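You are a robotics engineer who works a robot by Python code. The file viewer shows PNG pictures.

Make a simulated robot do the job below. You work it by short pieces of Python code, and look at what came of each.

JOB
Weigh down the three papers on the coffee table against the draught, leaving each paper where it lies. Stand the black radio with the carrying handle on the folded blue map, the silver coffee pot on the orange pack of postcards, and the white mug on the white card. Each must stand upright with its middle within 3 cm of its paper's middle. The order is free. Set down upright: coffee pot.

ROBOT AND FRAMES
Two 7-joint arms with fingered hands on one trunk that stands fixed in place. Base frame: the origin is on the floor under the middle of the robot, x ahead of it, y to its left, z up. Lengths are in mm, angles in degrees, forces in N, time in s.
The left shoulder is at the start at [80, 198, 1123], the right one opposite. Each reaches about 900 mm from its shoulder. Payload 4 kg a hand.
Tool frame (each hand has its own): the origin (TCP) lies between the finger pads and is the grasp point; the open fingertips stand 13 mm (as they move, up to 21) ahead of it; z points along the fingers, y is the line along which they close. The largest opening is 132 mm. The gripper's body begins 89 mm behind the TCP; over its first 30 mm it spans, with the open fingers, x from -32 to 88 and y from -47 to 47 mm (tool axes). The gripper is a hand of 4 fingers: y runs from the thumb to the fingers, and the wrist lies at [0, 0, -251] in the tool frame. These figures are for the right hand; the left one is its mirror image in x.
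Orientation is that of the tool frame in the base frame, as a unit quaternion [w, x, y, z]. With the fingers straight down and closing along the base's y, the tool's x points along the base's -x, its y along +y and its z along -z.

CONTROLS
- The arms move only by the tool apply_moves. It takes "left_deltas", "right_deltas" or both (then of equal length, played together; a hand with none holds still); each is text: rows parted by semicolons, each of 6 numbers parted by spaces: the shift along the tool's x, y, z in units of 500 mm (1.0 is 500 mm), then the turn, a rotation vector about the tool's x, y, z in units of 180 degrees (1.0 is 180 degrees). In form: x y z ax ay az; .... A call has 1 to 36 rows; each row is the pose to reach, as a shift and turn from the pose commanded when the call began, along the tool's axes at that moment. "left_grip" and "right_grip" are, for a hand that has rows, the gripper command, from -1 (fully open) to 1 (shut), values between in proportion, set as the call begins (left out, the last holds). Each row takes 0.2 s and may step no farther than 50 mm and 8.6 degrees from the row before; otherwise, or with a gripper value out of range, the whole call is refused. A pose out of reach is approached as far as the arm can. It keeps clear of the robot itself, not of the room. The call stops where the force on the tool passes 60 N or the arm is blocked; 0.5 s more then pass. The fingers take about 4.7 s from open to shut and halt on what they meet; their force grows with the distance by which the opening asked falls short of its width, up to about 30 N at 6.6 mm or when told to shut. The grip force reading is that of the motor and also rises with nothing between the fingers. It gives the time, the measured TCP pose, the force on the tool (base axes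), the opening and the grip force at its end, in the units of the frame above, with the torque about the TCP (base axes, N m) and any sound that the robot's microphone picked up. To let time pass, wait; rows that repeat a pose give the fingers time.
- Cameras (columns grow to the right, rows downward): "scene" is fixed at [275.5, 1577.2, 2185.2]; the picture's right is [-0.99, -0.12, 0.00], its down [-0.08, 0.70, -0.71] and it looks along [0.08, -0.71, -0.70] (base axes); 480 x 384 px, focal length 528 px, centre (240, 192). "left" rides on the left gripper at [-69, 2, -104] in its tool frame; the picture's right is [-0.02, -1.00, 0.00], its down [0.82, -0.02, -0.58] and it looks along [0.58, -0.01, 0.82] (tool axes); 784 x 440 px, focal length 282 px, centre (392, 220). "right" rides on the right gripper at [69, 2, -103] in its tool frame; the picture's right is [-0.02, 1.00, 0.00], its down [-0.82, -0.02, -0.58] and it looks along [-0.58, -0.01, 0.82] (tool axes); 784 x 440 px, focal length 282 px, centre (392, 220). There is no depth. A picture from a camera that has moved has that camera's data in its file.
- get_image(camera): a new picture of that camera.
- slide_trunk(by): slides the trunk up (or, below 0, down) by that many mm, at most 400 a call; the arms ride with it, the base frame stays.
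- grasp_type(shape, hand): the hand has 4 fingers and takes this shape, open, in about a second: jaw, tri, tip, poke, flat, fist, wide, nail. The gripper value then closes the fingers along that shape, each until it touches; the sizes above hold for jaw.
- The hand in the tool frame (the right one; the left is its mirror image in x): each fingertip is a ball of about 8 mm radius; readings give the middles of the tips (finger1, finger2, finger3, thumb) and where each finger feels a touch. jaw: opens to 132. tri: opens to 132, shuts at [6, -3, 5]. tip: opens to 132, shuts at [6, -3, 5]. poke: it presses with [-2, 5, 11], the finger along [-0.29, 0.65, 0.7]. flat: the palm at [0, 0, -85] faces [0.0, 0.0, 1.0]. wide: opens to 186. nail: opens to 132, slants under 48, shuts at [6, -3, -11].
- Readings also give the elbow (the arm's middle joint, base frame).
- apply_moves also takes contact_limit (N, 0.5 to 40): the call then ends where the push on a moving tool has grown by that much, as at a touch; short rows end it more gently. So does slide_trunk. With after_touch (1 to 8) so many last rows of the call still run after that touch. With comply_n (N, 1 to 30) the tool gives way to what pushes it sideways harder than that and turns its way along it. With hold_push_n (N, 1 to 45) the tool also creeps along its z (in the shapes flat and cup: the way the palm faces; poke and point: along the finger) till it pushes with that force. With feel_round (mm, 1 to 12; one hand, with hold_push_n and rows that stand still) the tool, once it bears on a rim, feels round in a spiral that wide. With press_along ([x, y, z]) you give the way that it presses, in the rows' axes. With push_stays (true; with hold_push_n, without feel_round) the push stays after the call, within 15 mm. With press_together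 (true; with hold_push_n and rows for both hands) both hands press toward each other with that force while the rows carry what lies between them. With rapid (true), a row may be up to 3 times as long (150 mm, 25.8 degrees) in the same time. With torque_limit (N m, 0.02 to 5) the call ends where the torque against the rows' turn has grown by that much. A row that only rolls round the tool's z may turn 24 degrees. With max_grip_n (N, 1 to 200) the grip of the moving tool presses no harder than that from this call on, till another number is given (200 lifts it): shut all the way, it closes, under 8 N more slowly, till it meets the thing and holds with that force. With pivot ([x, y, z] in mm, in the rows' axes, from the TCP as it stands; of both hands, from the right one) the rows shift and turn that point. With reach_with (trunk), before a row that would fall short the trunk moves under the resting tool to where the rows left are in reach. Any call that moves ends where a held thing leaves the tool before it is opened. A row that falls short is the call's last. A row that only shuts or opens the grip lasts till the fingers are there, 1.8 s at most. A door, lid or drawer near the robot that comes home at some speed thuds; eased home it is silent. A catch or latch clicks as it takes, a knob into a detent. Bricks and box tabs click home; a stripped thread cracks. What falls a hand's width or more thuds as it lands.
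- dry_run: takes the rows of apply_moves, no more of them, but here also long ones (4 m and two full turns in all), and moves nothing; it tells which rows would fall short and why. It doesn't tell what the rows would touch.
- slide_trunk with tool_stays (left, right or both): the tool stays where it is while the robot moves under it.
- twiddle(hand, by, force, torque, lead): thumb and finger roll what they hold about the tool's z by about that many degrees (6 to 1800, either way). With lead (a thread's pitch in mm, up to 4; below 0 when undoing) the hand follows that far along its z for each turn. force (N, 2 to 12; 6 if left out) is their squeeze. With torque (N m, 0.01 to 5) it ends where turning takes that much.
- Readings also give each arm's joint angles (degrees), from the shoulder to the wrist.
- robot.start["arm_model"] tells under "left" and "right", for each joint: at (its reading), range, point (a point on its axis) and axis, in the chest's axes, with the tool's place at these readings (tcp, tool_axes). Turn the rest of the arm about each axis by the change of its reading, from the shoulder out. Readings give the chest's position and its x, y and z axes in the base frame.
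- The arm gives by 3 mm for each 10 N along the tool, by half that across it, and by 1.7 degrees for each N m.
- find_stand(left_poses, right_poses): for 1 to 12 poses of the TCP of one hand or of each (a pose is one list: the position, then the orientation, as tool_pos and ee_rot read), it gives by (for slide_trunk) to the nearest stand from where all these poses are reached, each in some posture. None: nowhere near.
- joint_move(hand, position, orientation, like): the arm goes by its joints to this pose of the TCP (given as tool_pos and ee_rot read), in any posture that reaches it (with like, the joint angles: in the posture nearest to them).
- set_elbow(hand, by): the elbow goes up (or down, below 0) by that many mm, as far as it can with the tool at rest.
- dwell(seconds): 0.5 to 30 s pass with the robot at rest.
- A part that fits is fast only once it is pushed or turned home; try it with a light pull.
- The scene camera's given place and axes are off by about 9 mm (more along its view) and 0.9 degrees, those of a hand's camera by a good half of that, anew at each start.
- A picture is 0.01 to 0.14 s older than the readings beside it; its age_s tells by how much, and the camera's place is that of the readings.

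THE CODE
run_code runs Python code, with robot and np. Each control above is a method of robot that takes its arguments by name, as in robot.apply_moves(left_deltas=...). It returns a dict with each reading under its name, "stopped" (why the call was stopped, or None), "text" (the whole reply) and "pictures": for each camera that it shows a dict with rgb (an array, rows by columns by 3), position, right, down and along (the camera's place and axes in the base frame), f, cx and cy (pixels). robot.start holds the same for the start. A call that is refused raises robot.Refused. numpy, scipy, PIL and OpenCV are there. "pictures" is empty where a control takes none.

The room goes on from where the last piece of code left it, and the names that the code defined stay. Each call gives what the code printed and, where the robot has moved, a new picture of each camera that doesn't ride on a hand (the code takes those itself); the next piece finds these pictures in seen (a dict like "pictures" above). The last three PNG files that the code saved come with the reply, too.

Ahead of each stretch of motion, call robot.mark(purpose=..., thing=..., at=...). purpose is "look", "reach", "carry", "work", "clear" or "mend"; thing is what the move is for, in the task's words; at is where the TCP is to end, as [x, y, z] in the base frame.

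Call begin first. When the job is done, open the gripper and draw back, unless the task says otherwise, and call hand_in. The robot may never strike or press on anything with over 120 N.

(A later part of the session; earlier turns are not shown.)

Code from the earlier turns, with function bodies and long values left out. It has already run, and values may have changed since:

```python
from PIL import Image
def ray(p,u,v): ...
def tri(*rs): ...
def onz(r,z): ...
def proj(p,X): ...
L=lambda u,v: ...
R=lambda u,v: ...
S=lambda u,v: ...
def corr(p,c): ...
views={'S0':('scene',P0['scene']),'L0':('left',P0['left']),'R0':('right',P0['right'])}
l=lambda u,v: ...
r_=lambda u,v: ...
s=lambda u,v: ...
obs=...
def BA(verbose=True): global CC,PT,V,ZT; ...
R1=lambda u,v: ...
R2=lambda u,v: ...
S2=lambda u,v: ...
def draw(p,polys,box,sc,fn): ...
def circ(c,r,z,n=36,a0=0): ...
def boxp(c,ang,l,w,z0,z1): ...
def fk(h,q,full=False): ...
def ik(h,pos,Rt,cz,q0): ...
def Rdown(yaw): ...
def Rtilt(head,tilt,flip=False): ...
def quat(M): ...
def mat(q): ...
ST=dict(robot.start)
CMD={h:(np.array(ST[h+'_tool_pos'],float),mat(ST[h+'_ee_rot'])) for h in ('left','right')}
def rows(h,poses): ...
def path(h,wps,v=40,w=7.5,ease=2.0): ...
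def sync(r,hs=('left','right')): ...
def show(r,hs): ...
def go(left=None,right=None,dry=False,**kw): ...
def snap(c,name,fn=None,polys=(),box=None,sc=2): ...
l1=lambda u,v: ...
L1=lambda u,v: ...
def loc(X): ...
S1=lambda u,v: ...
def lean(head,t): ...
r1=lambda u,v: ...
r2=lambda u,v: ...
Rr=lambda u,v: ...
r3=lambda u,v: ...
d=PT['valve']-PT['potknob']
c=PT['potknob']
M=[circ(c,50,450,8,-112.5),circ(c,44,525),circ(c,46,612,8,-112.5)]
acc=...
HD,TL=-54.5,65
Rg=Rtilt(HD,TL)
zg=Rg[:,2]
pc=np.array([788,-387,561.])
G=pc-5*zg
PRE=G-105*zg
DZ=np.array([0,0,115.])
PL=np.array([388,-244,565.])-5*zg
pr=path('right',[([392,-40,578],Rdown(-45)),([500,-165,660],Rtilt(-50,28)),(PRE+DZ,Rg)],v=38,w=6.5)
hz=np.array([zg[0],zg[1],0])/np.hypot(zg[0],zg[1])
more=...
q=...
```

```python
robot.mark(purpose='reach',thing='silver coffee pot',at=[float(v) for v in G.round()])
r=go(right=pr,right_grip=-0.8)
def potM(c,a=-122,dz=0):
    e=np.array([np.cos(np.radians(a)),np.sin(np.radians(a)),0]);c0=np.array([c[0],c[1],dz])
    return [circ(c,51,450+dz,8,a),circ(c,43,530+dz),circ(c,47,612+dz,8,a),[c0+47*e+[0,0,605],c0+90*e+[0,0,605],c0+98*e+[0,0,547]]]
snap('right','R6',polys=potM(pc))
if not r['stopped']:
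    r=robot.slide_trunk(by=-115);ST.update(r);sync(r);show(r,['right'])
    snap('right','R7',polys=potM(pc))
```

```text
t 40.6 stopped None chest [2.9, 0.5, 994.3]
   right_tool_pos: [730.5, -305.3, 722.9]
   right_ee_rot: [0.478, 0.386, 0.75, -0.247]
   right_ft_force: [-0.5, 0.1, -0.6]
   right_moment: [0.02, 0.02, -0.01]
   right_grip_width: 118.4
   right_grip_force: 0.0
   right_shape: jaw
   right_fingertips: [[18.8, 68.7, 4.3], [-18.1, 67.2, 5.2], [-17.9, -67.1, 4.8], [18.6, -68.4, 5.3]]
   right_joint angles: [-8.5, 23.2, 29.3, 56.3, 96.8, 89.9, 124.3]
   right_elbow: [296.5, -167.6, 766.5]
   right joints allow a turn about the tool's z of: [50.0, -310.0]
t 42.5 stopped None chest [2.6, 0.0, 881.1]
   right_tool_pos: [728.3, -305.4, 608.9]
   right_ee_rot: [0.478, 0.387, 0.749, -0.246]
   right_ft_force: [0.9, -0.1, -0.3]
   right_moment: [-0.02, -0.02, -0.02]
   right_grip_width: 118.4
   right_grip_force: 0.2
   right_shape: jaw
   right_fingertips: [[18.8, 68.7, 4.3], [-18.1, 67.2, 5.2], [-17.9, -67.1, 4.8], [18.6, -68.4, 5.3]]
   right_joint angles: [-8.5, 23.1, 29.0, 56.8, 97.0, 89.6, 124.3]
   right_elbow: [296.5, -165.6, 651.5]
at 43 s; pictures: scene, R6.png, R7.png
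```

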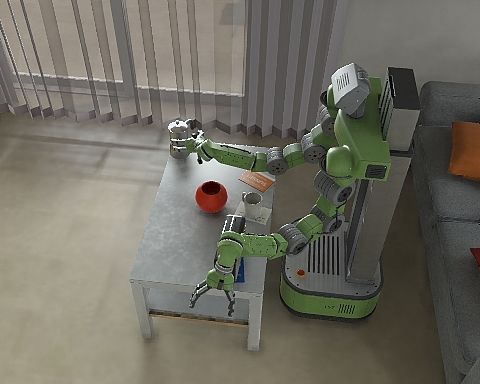

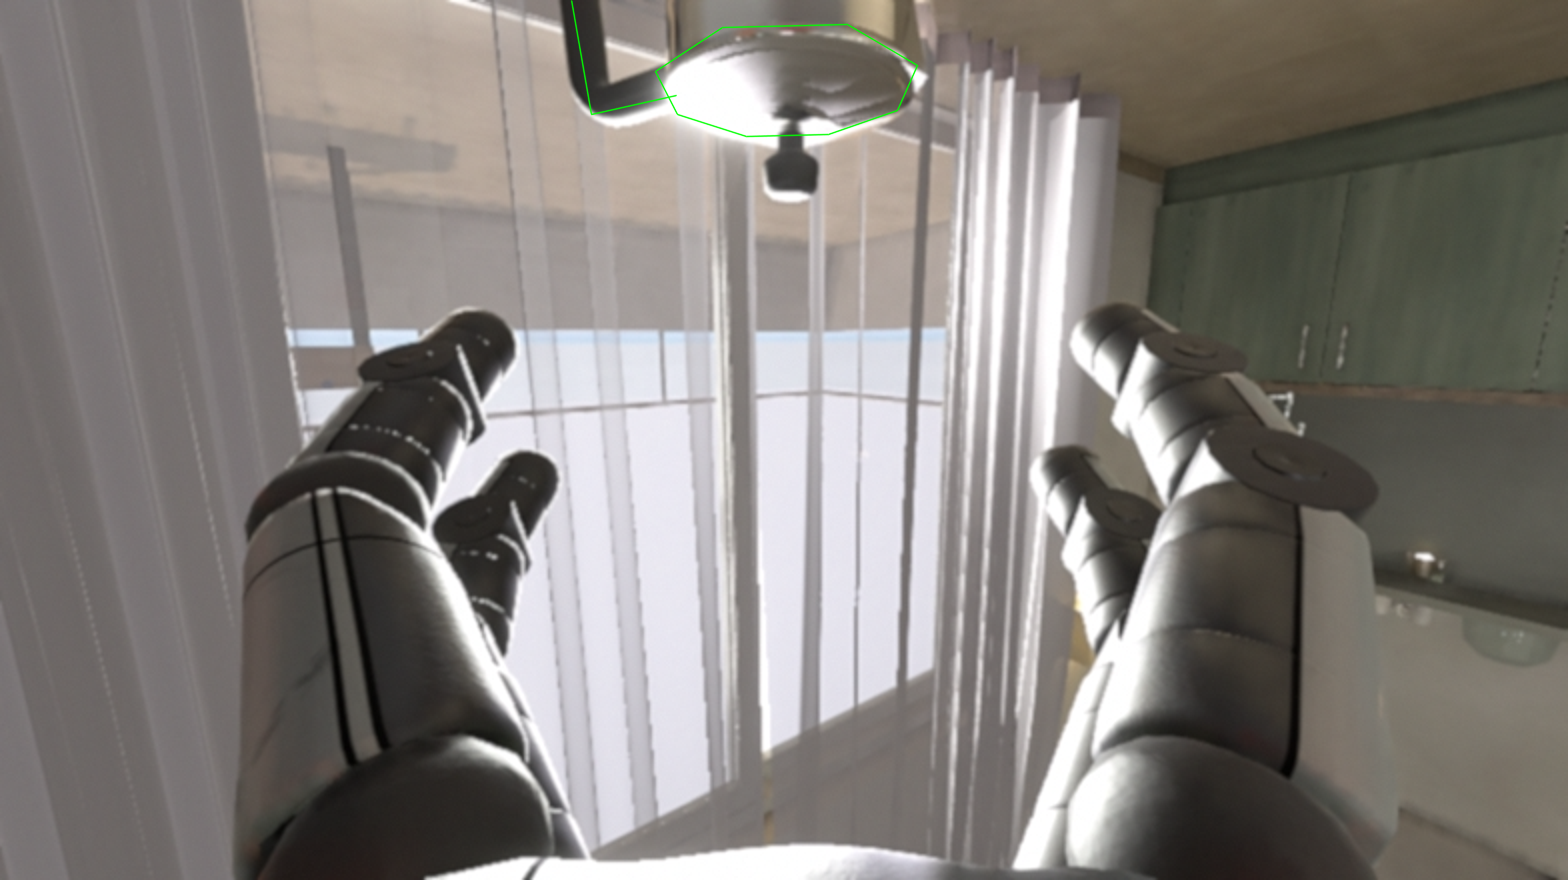

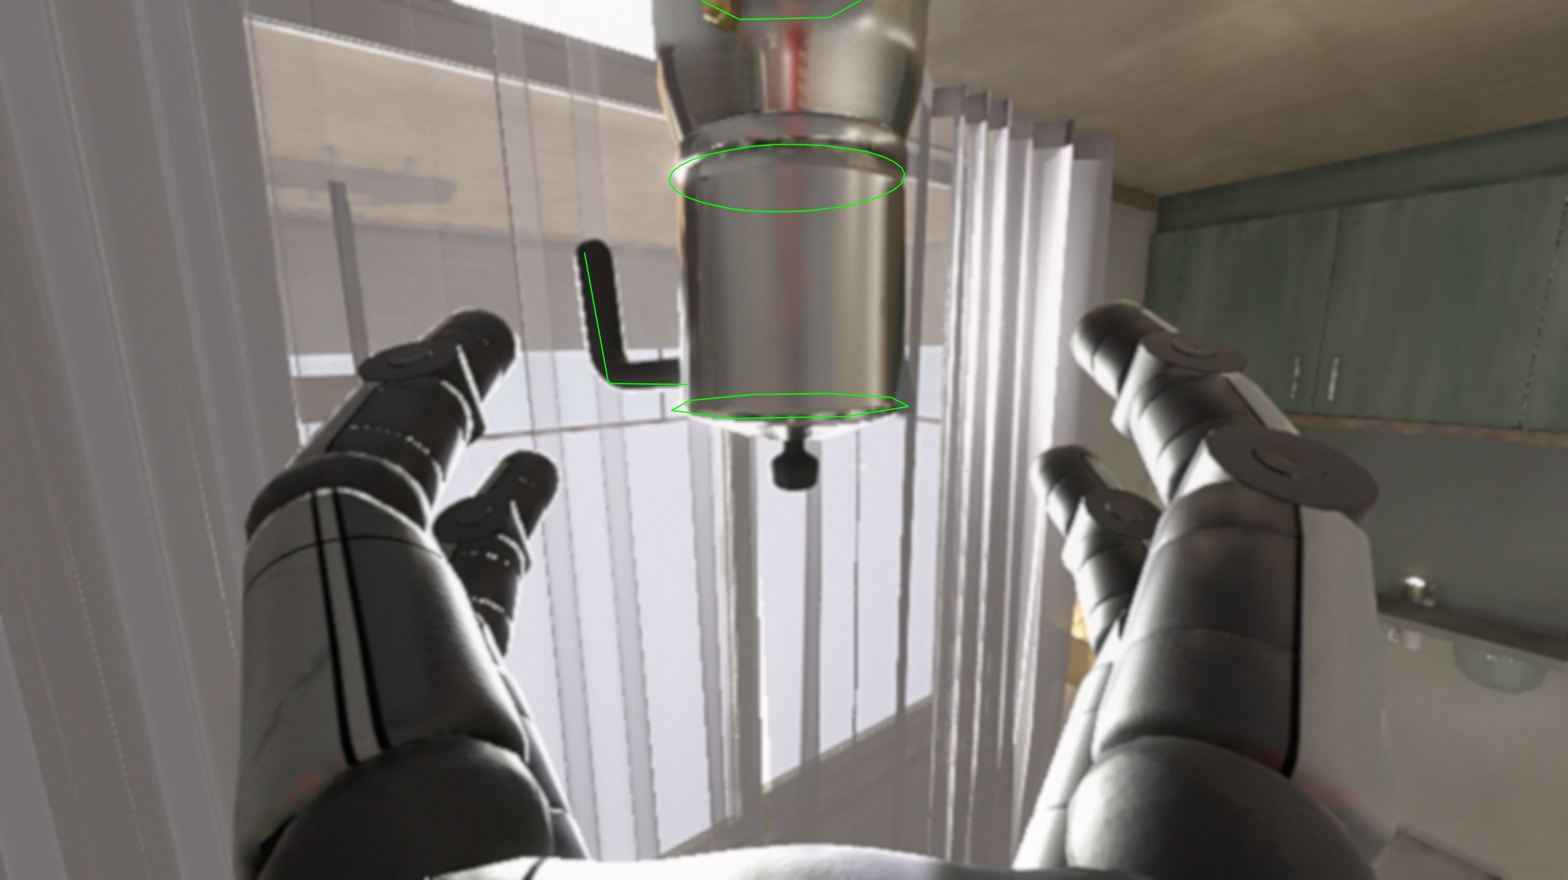

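```python
obs['potknob']+=[('R6',791/2,178/2),('R7',795/2,470/2)];obs['hbot'].append(('R7',593/2,244/2));obs['valve'].append(('R7',716/2,10/2))
BA(False);print(PT['potknob'],PT['hbot'],PT['valve'])
print([np.round(proj(V[v],PT['potknob'])-[a,b],1).tolist() for v,a,b in obs['potknob']])
print('knob from 6/7',tri(ray(V['R6'],791/2,178/2),ray(V['R7'],795/2,470/2)))
c=PT['potknob'].copy();hy=np.array([-hz[1],hz[0],0])
for a in [(678,190),(907,190),(680,270),(906,270),(682,390),(905,390)]:
    o,d=ray(V['R7'],a[0]/2,a[1]/2);X=o+d*((c-o)@hz)/(d@hz);print(a,round((X-c)@hy,1),round(X[2],1))
d=PT['hbot']-c;print('handle',d@hz,d@hy)
for k in ('R7','R2','R0'):
    print(k,V[k]['position'])
Image.fromarray(views['R6'][1]['rgb']).crop((270,0,480,110)).resize((1470,770),Image.BICUBIC).rotate(180).save('a.png')
```

```text
[ 789.71054745 -387.30617659  641.64132681] [ 741.38619461 -479.13080328  542.83223271] [ 746.2027249  -363.38023418  494.0709341 ]
[[-0.9, -0.1], [-0.1, 0.6], [0.4, -0.3], [-0.1, 0.4]]
knob from 6/7 (array([ 790.3, -388.2,  641.5]), [0.2, 0.2])
(678, 190) -42.9 531.7
(907, 190) 44.0 533.3
(680, 270) -43.6 561.0
(906, 270) 44.2 562.6
(682, 390) -45.0 607.6
(905, 390) 44.7 609.0
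handle 46.69375902115601 -92.66443768757925
R7 [ 656.6681226  -203.41454557  590.12698675]
R2 [ 506.40969158 -149.99638124  716.97853781]
R0 [ 328.5991071  -226.83111749  835.86938282]
at 43 s; pictures: a.png
```

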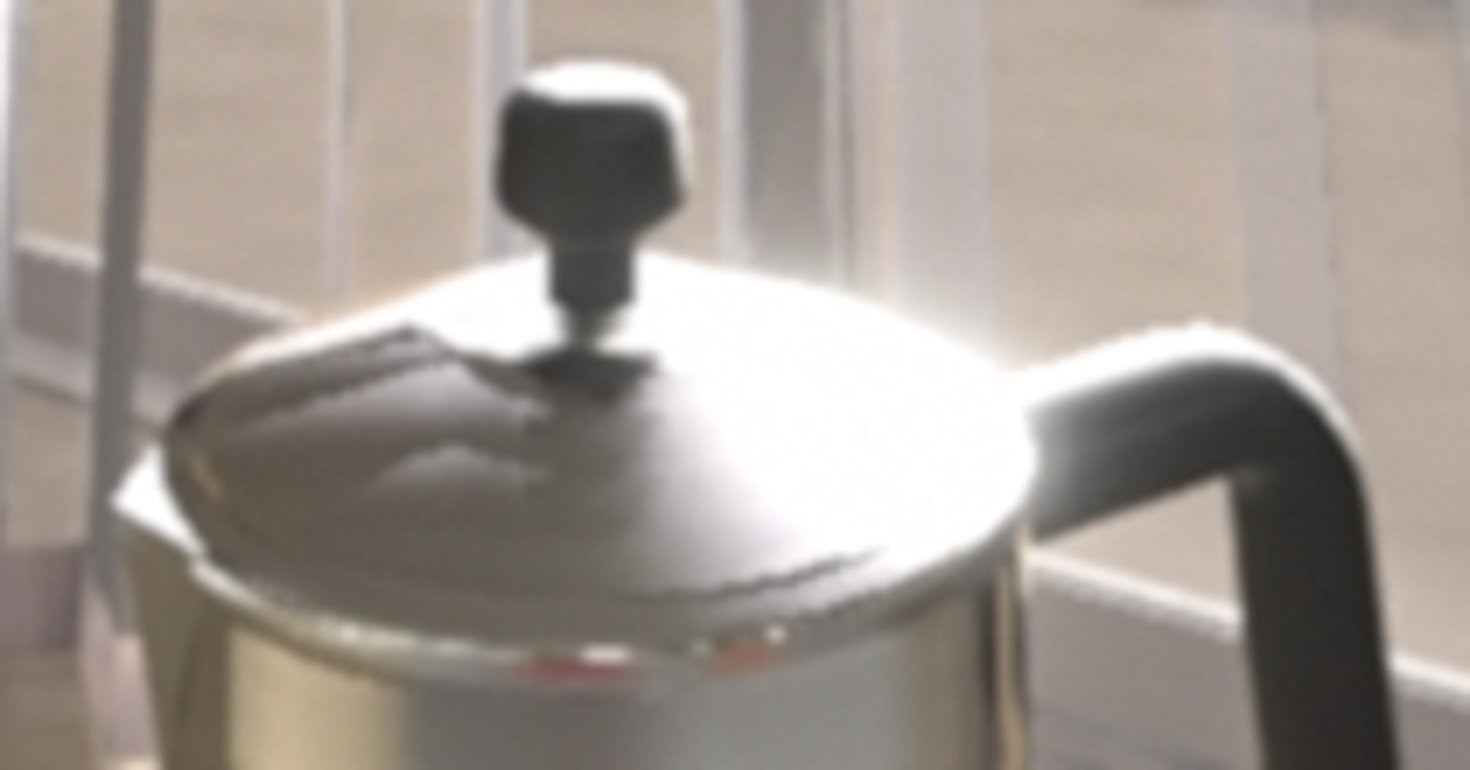

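```python
HD,TL=-55,79
Rg=Rtilt(HD,TL);zg=Rg[:,2];pc=np.array([790.3,-387.5,558.])
G=pc-4*zg
Rp=Rtilt(-45,TL);PL=np.array([388,-244,562.])-4*Rp[:,2]
pr=path('right',[(G-45*zg+[0,0,4],Rtilt(HD,77)),(G,Rg)],v=20,w=4)
more=[(G+[0,0,40],Rg)]+[(G+(PL-G)*k+[0,0,40],Rtilt(HD+10*k,TL)) for k in (.25,.5,.75,1)]+[(PL,Rp),(PL-50*Rp[:,2],Rp),(PL-80*Rp[:,2]+[0,0,40],Rp)]
d=robot.dry_run(right_deltas=rows('right',pr+more));print(len(pr),d['text'])
q=np.array(ST['right_joint angles'])
for p,Rm in pr[-1:]+more:
    q,e=ik('right',p,Rm,881,q);pts=fk('right',q,True)[2]+[2,0,881];print(np.round(p),q,e,'elbow',pts[3].round(),'wrist',pts[5].round())
if 'every row' in d['text']:
    robot.mark(purpose='reach',thing='silver coffee pot',at=[float(v) for v in G.round()])
    r=go(right=pr);snap('right','R8',polys=[circ(pc,43,z) for z in (532,610)])
```

```text
8 every row is in reach
right fingertips at the last pose, as now bent (base frame): [[380.0, -140.0, 599.0], [384.0, -145.0, 634.0], [289.0, -240.0, 634.0], [284.0, -236.0, 598.0]]
[ 788. -384.  559.] [ -2.  44.   5.  35.  81.  66. 163.] 0.0 elbow [ 348. -188.  678.] wrist [ 647. -178.  610.]
[ 788. -384.  599.] [ -2.  39.  12.  41.  86.  68. 152.] 0.0 elbow [ 340. -188.  673.] wrist [ 646. -178.  648.]
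[ 687. -349.  600.] [ -6.  10.  26.  70.  90.  75. 135.] 0.0 elbow [ 237. -181.  601.] wrist [ 539. -149.  651.]
[ 587. -313.  601.] [-12. -12.  32.  91.  88.  82. 128.] 0.0 elbow [ 136. -186.  572.] wrist [ 427. -124.  648.]
[ 486. -277.  602.] [-23. -30.  33. 108.  81.  92. 127.] 0.0 elbow [  45. -213.  570.] wrist [319. -96. 646.]
[ 385. -241.  603.] [-45. -45.  34. 119.  63. 115. 124.] 0.0 elbow [  -1. -279.  591.] wrist [212. -66. 651.]
[ 385. -241.  563.] [-45. -44.  30. 115.  64. 113. 132.] 0.0 elbow [  -5. -284.  589.] wrist [211. -67. 612.]
[ 351. -207.  572.] [-60. -46.  35. 113.  47. 136. 119.] 0.0 elbow [  22. -299.  593.] wrist [175. -34. 621.]
[ 330. -186.  618.] [-68. -49.  46. 112.  28. 155.  98.] 0.0 elbow [  44. -290.  601.] wrist [156. -11. 667.]
t 44.6 stopped None chest [3.1, -0.1, 881.0]
   right_tool_pos: [790.3, -383.3, 557.4]
   right_ee_rot: [0.562, 0.357, 0.687, -0.291]
   right_ft_force: [0.6, 0.4, 1.2]
   right_moment: [0.0, -0.01, 0.0]
   right_grip_width: 118.4
   right_grip_force: 0.0
   right_shape: jaw
   right_fingertips: [[18.8, 68.7, 4.3], [-18.1, 67.2, 5.2], [-17.9, -67.1, 4.8], [18.6, -68.4, 5.3]]
   right_joint angles: [-1.5, 43.8, 5.2, 35.1, 81.8, 65.6, 161.9]
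   right_elbow: [344.3, -189.6, 676.0]
   right joints allow a turn about the tool's z of: [10.0, -350.0]
at 45 s; pictures: scene, R8.png
```

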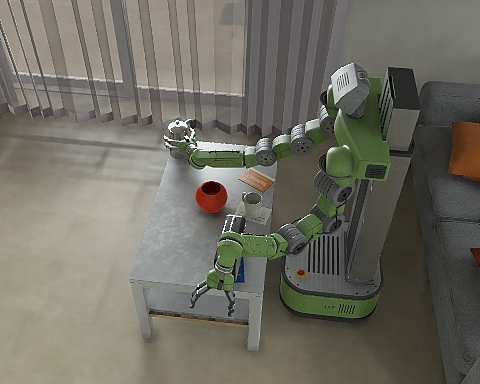

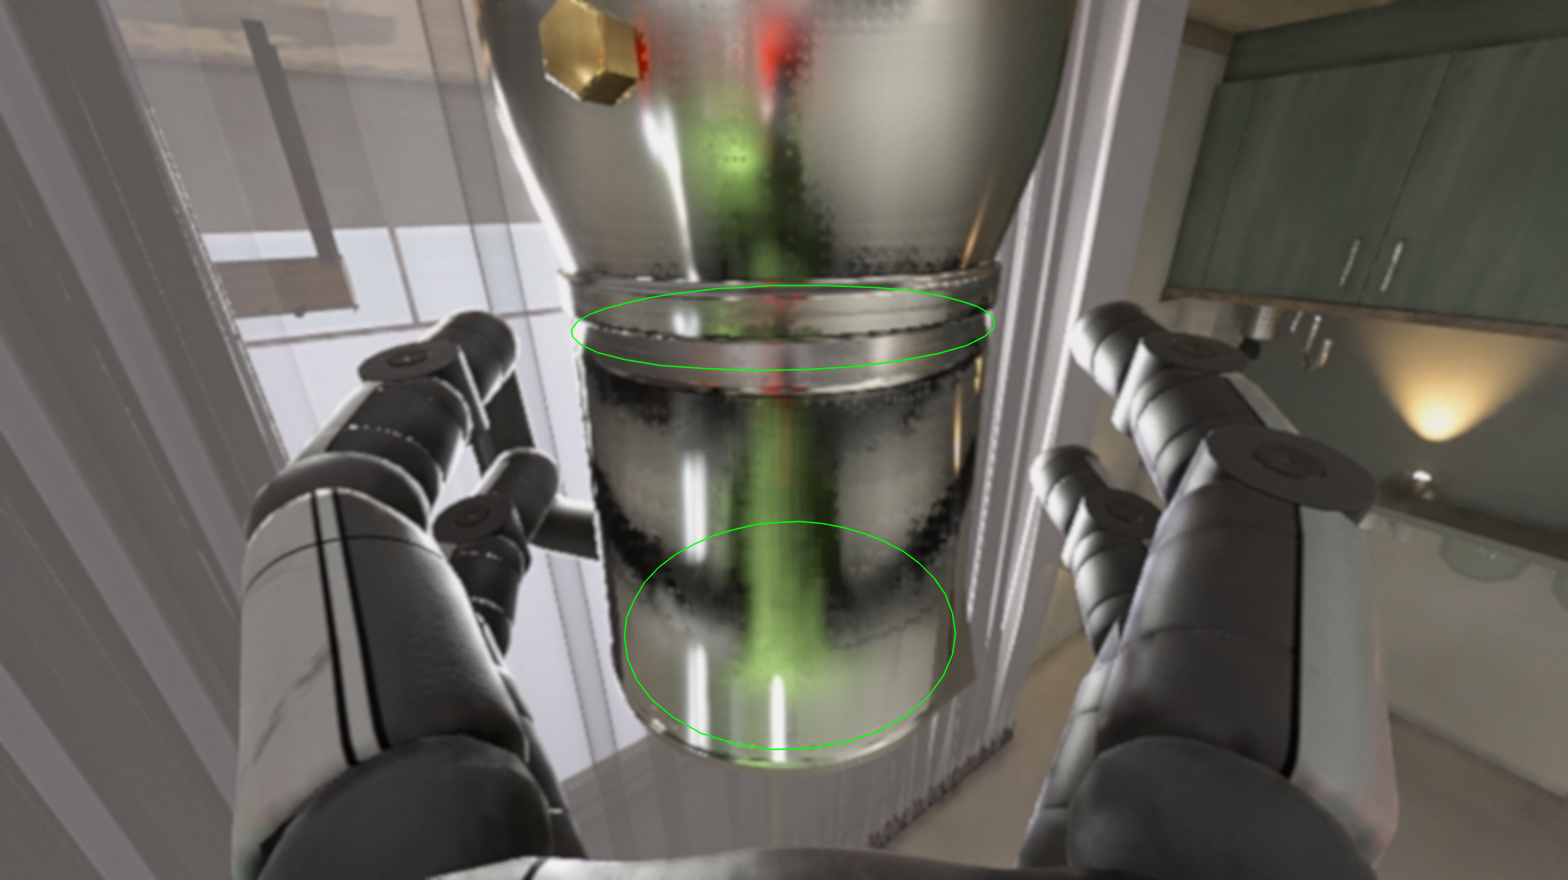

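```python
G2=G-2.0*Rg[:,1]+[0,0,3]
r=go(right=[(G+(G2-G)*k,Rg) for k in (.4,.7,.85,.95,1)],right_grip=1)
g=robot.get_image(camera='right');print({k:v for k,v in g.items() if k.startswith('right')})
snap('right','R9',polys=[circ(pc,43,z) for z in (532,610)])
```

```text
t 46.1 stopped None chest [3.0, -0.2, 881.0]
   right_tool_pos: [787.1, -385.3, 560.1]
   right_ee_rot: [0.564, 0.355, 0.686, -0.292]
   right_ft_force: [-0.5, -0.1, 0.9]
   right_moment: [0.02, 0.0, -0.02]
   right_grip_width: 87.3
   right_grip_force: 0.1
   right_shape: jaw
   right_fingertips: [[17.9, 49.8, 5.0], [-18.6, 49.1, 4.9], [-17.8, -51.5, 4.8], [18.5, -52.9, 4.4]]
   right_touch: [-, [-19.0, 43.5, 5.0], [-18.8, -43.7, 4.8], -]
   right_joint angles: [-1.3, 42.6, 6.1, 36.3, 82.1, 65.5, 161.0]
   right_elbow: [342.1, -191.4, 675.5]
   right joints allow a turn about the tool's z of: [10.0, -340.0]
{}
at 46 s; pictures: scene, R9.png
```

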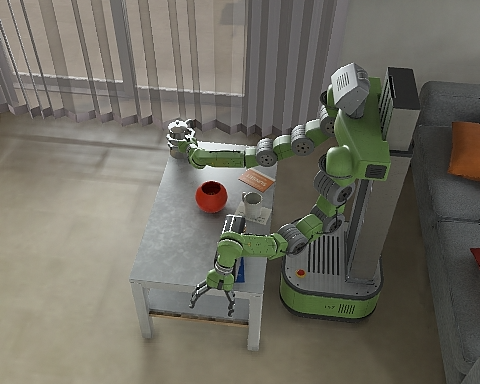

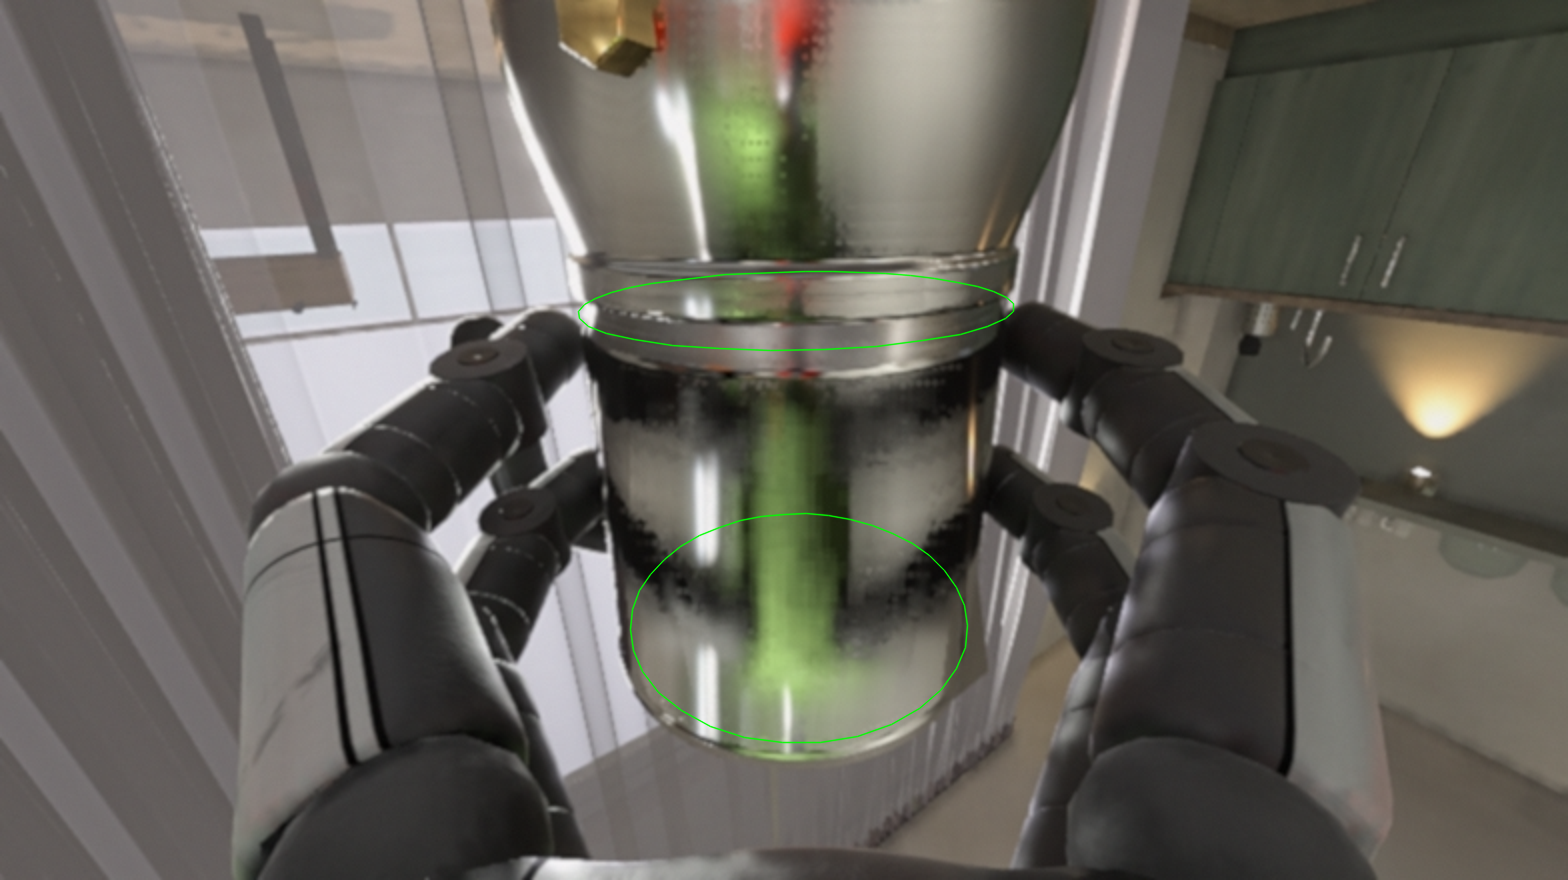

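```python
r=robot.dwell(seconds=0.5);show(r,['right'])
snap('right','R10',polys=[circ(pc,43,z) for z in (532,610)])
T0=(np.array(r['right_tool_pos']),mat(r['right_ee_rot']))
def held(r,polys): 
    p,Rm=np.array(r['right_tool_pos']),mat(r['right_ee_rot']);return [(np.array(q)-T0[0])@T0[1]@Rm.T+p for q in polys]
if r['right_grip_force']>20 and r['right_grip_width']>78:
    robot.mark(purpose='carry',thing='silver coffee pot',at=[float(v) for v in PL.round()])
    r=go(right=path('right',[(G2+[-6,2,36],Rg)],v=14,ease=1))
    snap('right','R11',polys=held(r,[circ(pc,43,z) for z in (532,610)]))
```

```text
t 46.9 stopped None chest [3.4, 1.4, 880.8]
   right_tool_pos: [789.2, -385.8, 561.3]
   right_ee_rot: [0.564, 0.356, 0.685, -0.292]
   right_ft_force: [0.6, -0.7, -0.1]
   right_mean force: [0.93, 0.11, 0.0]
   right_moment: [0.04, 0.04, -0.01]
   right_grip_width: 79.8
   right_grip_force: 30.1
   right_shape: jaw
   right_fingertips: [[18.7, 44.6, 5.0], [-18.2, 46.2, 4.9], [-17.6, -50.0, 5.7], [18.0, -47.4, 5.9]]
   right_touch: [[17.7, 40.3, 5.1], [-18.7, 42.2, 5.2], [-19.2, -44.8, 4.5], [18.0, -41.7, 6.1]]
   right_joint angles: [-1.4, 42.8, 6.0, 36.1, 82.0, 65.6, 161.0]
   right_elbow: [340.9, -192.7, 675.7]
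t 48.1 stopped None chest [3.7, 1.1, 880.8]
   right_tool_pos: [782.7, -383.4, 595.7]
   right_ee_rot: [0.564, 0.356, 0.686, -0.292]
   right_ft_force: [-0.6, 0.2, -4.7]
   right_moment: [0.04, 0.04, 0.02]
   right_grip_width: 76.7
   right_grip_force: 29.8
   right_shape: jaw
   right_fingertips: [[18.7, 44.6, 5.0], [-18.2, 46.2, 4.9], [-18.7, -48.7, 4.7], [19.2, -46.7, 5.0]]
   right_touch: [[18.1, 40.1, 5.3], [-18.8, 42.0, 4.5], [-17.9, -44.9, 4.1], [17.7, -41.9, 6.0]]
   right_joint angles: [-1.6, 36.2, 13.6, 44.0, 86.9, 68.1, 149.9]
   right_elbow: [327.9, -191.8, 665.2]
   right joints allow a turn about the tool's z of: [20.0, -340.0]
at 48 s; pictures: scene, R10.png, R11.png
```

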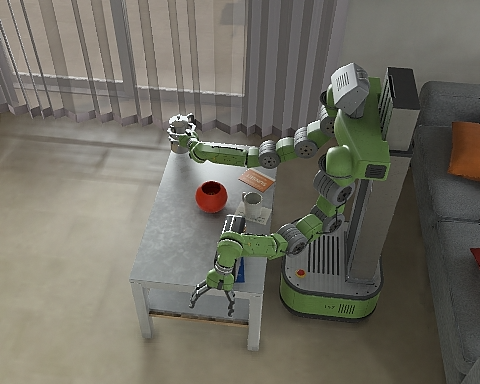

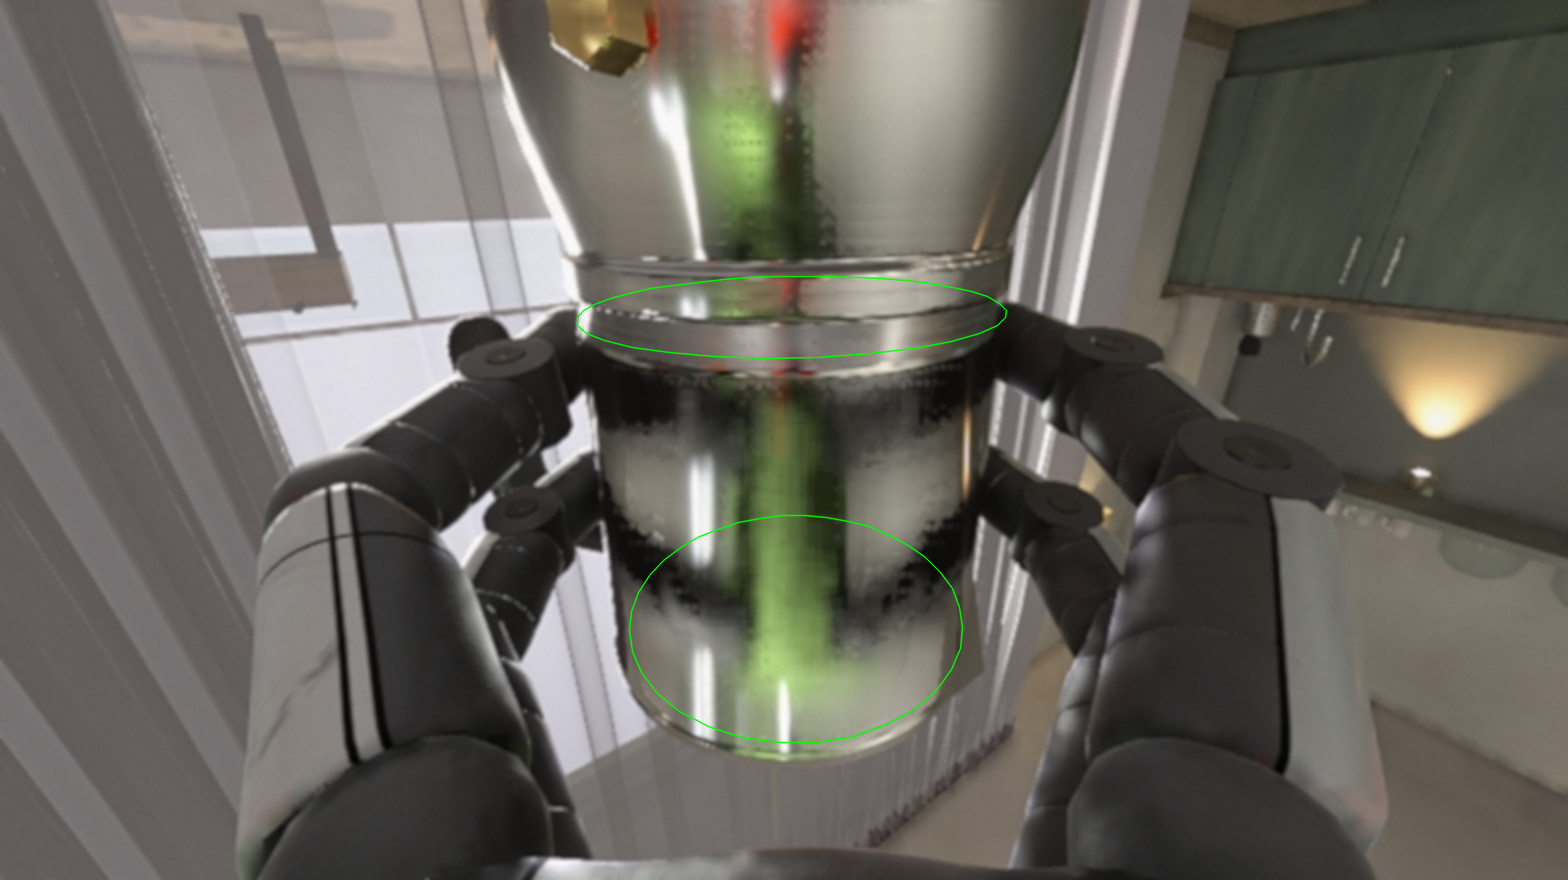

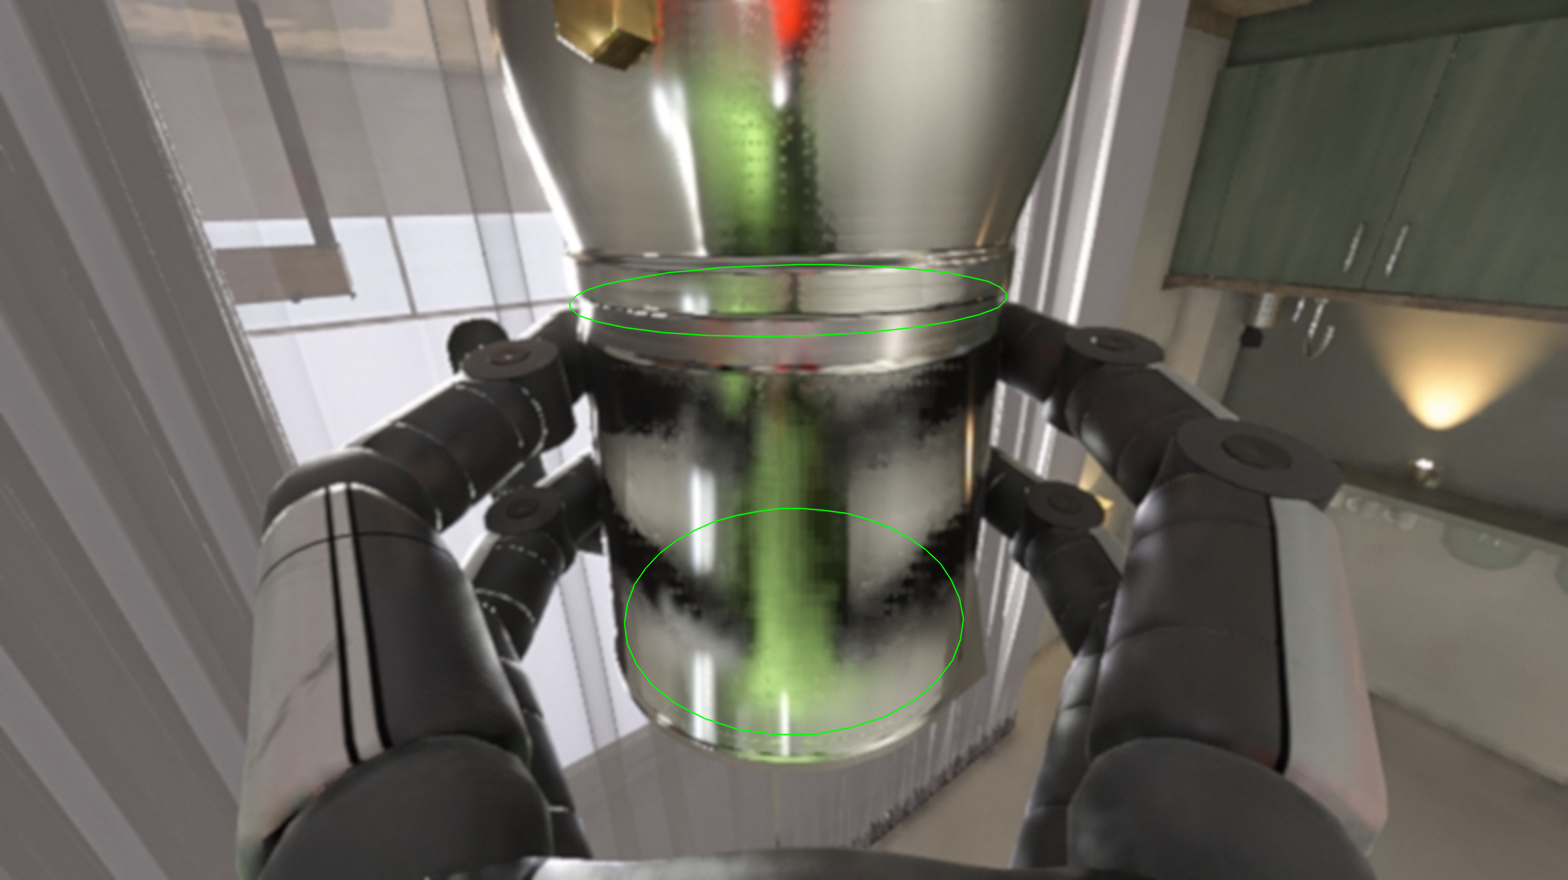

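```python
PL=np.array([388,-244,564.])-3*Rp[:,2]
pr=path('right',[((G2+PL)/2+[0,-12,42],Rtilt(-50,TL)),(PL+[0,0,20],Rp)],v=28,w=4,ease=3)
d=robot.dry_run(right_deltas=rows('right',pr));print(len(pr),d['text'])
if 'every row' in d['text']:
    r=go(right=pr)
    snap('right','R12')
    snap('scene','S2',polys=[[PT[k+str(i)] for i in (1,2,3,4,1)] for k in ('card','post','map')]+[circ((388,-244),50,473),circ((388,-244),44,635)],box=(180,120,320,260),sc=7)
```

```text
19 every row is in reach
right fingertips at the last pose, as now bent (base frame): [[420.0, -212.0, 565.0], [425.0, -216.0, 601.0], [358.0, -283.0, 600.0], [355.0, -277.0, 564.0]]
t 52.3 stopped None chest [1.4, 1.1, 880.6]
   right_tool_pos: [387.7, -243.5, 584.7]
   right_ee_rot: [0.588, 0.296, 0.713, -0.242]
   right_ft_force: [-0.8, -0.3, -4.9]
   right_moment: [0.05, 0.03, 0.01]
   right_grip_width: 76.6
   right_grip_force: 30.0
   right_shape: jaw
   right_fingertips: [[18.7, 44.6, 5.0], [-18.2, 46.2, 4.9], [-18.7, -48.7, 4.7], [19.2, -46.7, 5.0]]
   right_touch: [[18.1, 40.5, 5.6], [-19.0, 42.2, 5.4], [-17.9, -43.5, 4.5], [18.0, -41.7, 4.7]]
   right_joint angles: [-44.5, -45.5, 32.9, 117.2, 64.0, 112.7, 128.8]
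   right_elbow: [-2.8, -280.8, 593.1]
   right joints allow a turn about the tool's z of: [40.0, -310.0]
at 52 s; pictures: scene, R12.png, S2.png
```

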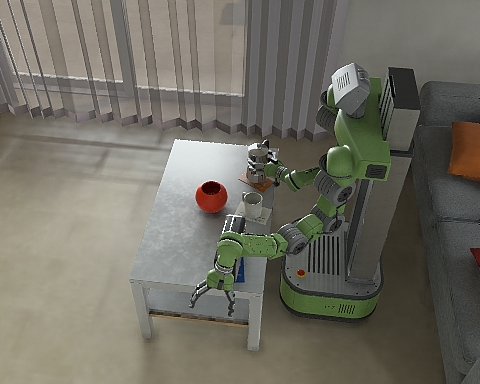

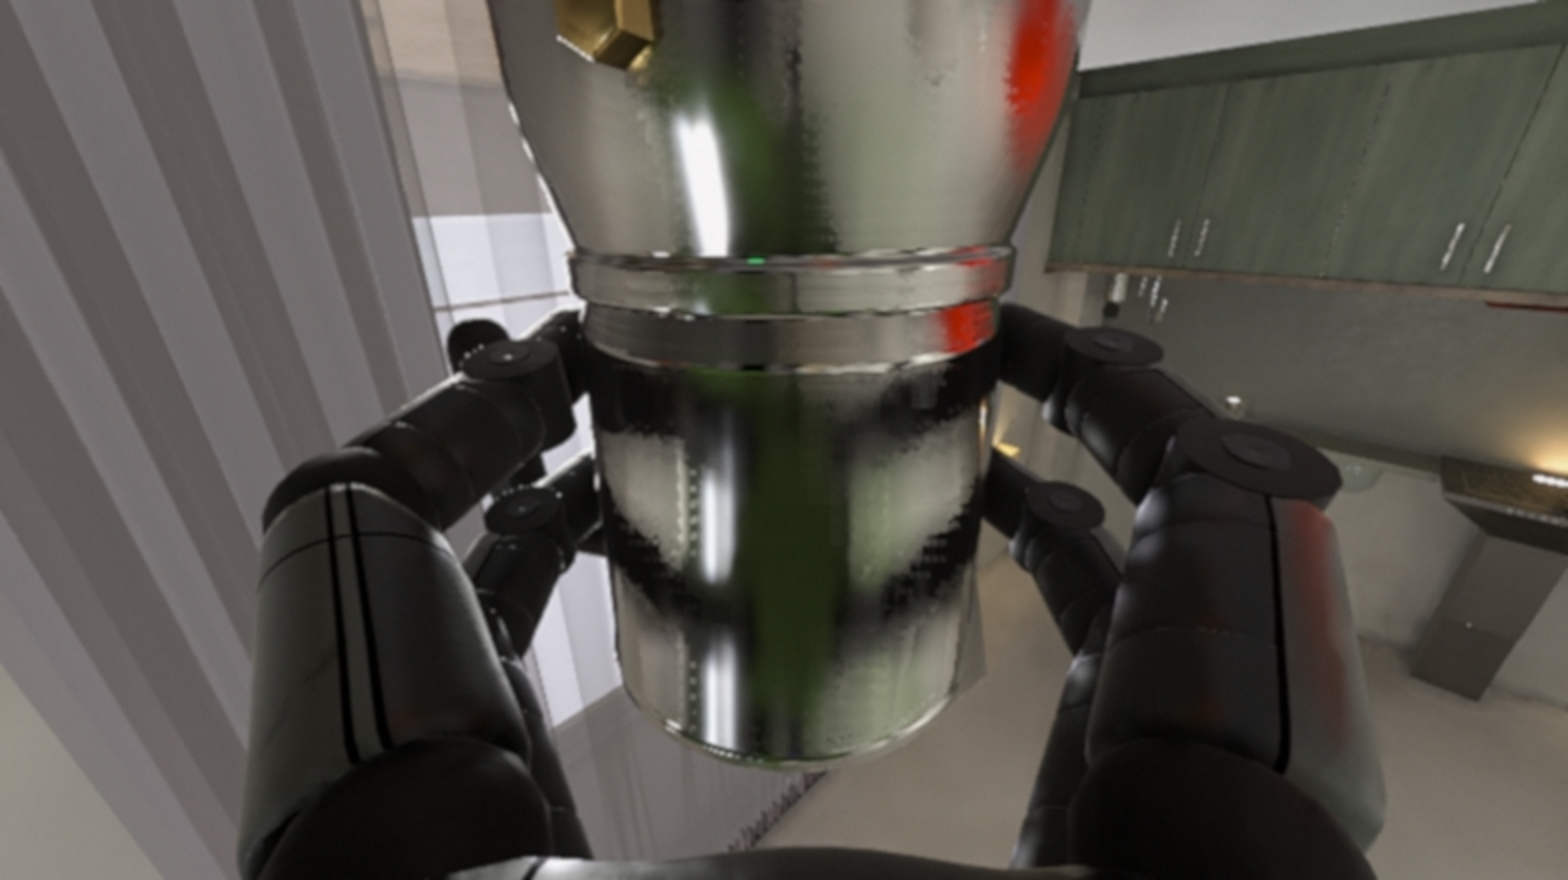

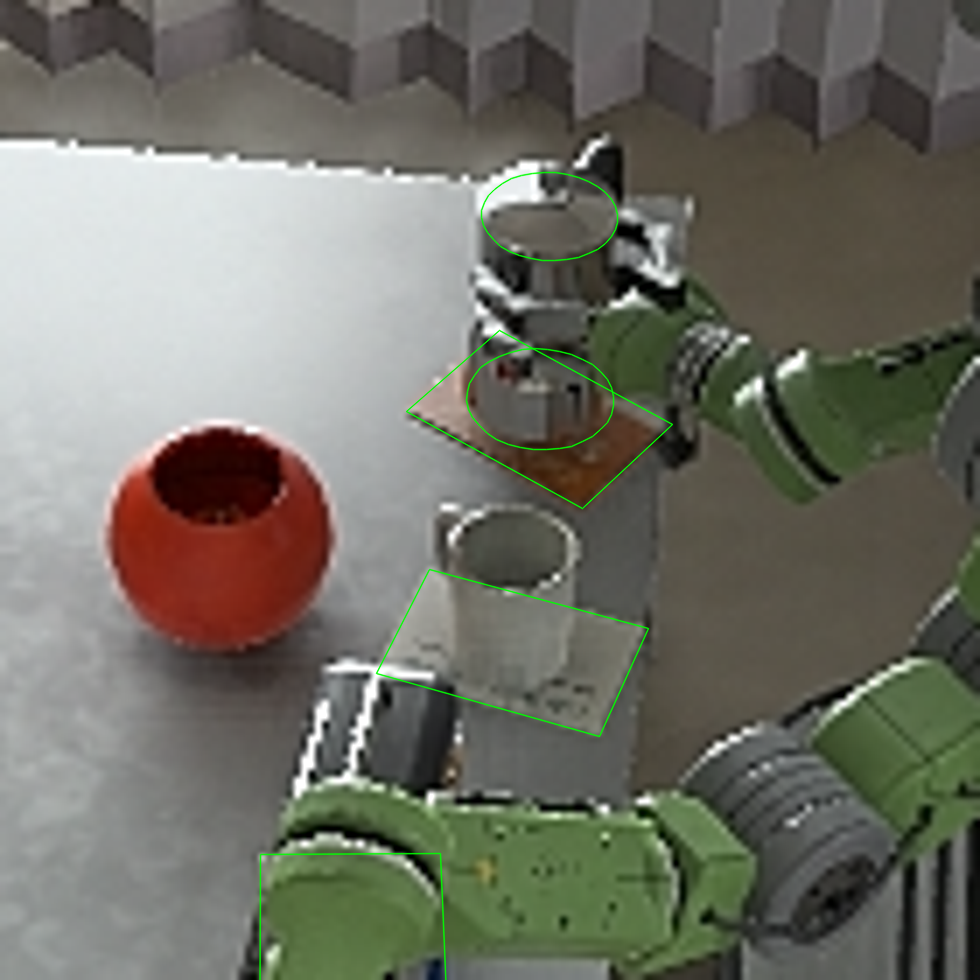

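```python
b=PL+[-1.5,2,0]
r=go(right=[(np.array([b[0],b[1],z]),Rp) for z in (580,576,572.5,570,568,566.5,565,563.5,562,560.5,559,557.5)],contact_limit=4.5)
snap('right','R13')
snap('scene','S3',polys=[[PT[k+str(i)] for i in (1,2,3,4,1)] for k in ('post',)]+[circ((388,-244),50,453),circ((388,-244),44,615)],box=(220,130,300,210),sc=10)
```

```text
t 54.4 stopped stopped in row 8 (right hand): the force on the tool changed by as much as was asked; the commanded pose now lies on the row's line, as far along as the tool got chest [1.3, 1.2, 880.6]
   right_tool_pos: [385.0, -240.3, 566.7]
   right_ee_rot: [0.587, 0.296, 0.714, -0.243]
   right_ft_force: [0.9, -0.3, -1.7]
   right_moment: [0.03, 0.01, 0.0]
   right_grip_width: 76.6
   right_grip_force: 30.1
   right_shape: jaw
   right_fingertips: [[18.7, 44.6, 5.0], [-18.2, 46.2, 4.9], [-18.7, -48.7, 4.7], [19.2, -46.7, 5.0]]
   right_touch: [[18.3, 39.2, 5.2], [-19.0, 41.7, 5.3], [-17.7, -44.5, 3.3], [18.1, -41.7, 5.6]]
   right_joint angles: [-45.1, -44.6, 31.1, 115.0, 63.9, 112.8, 131.9]
   right_elbow: [-4.6, -283.7, 587.7]
   right joints allow a turn about the tool's z of: [40.0, -310.0]
   stopped in row 8 (right hand): the force on the tool changed by as much as was asked; the commanded pose now lies on the row's line, as far along as the tool got
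at 54 s; pictures: scene, R13.png, S3.png
```

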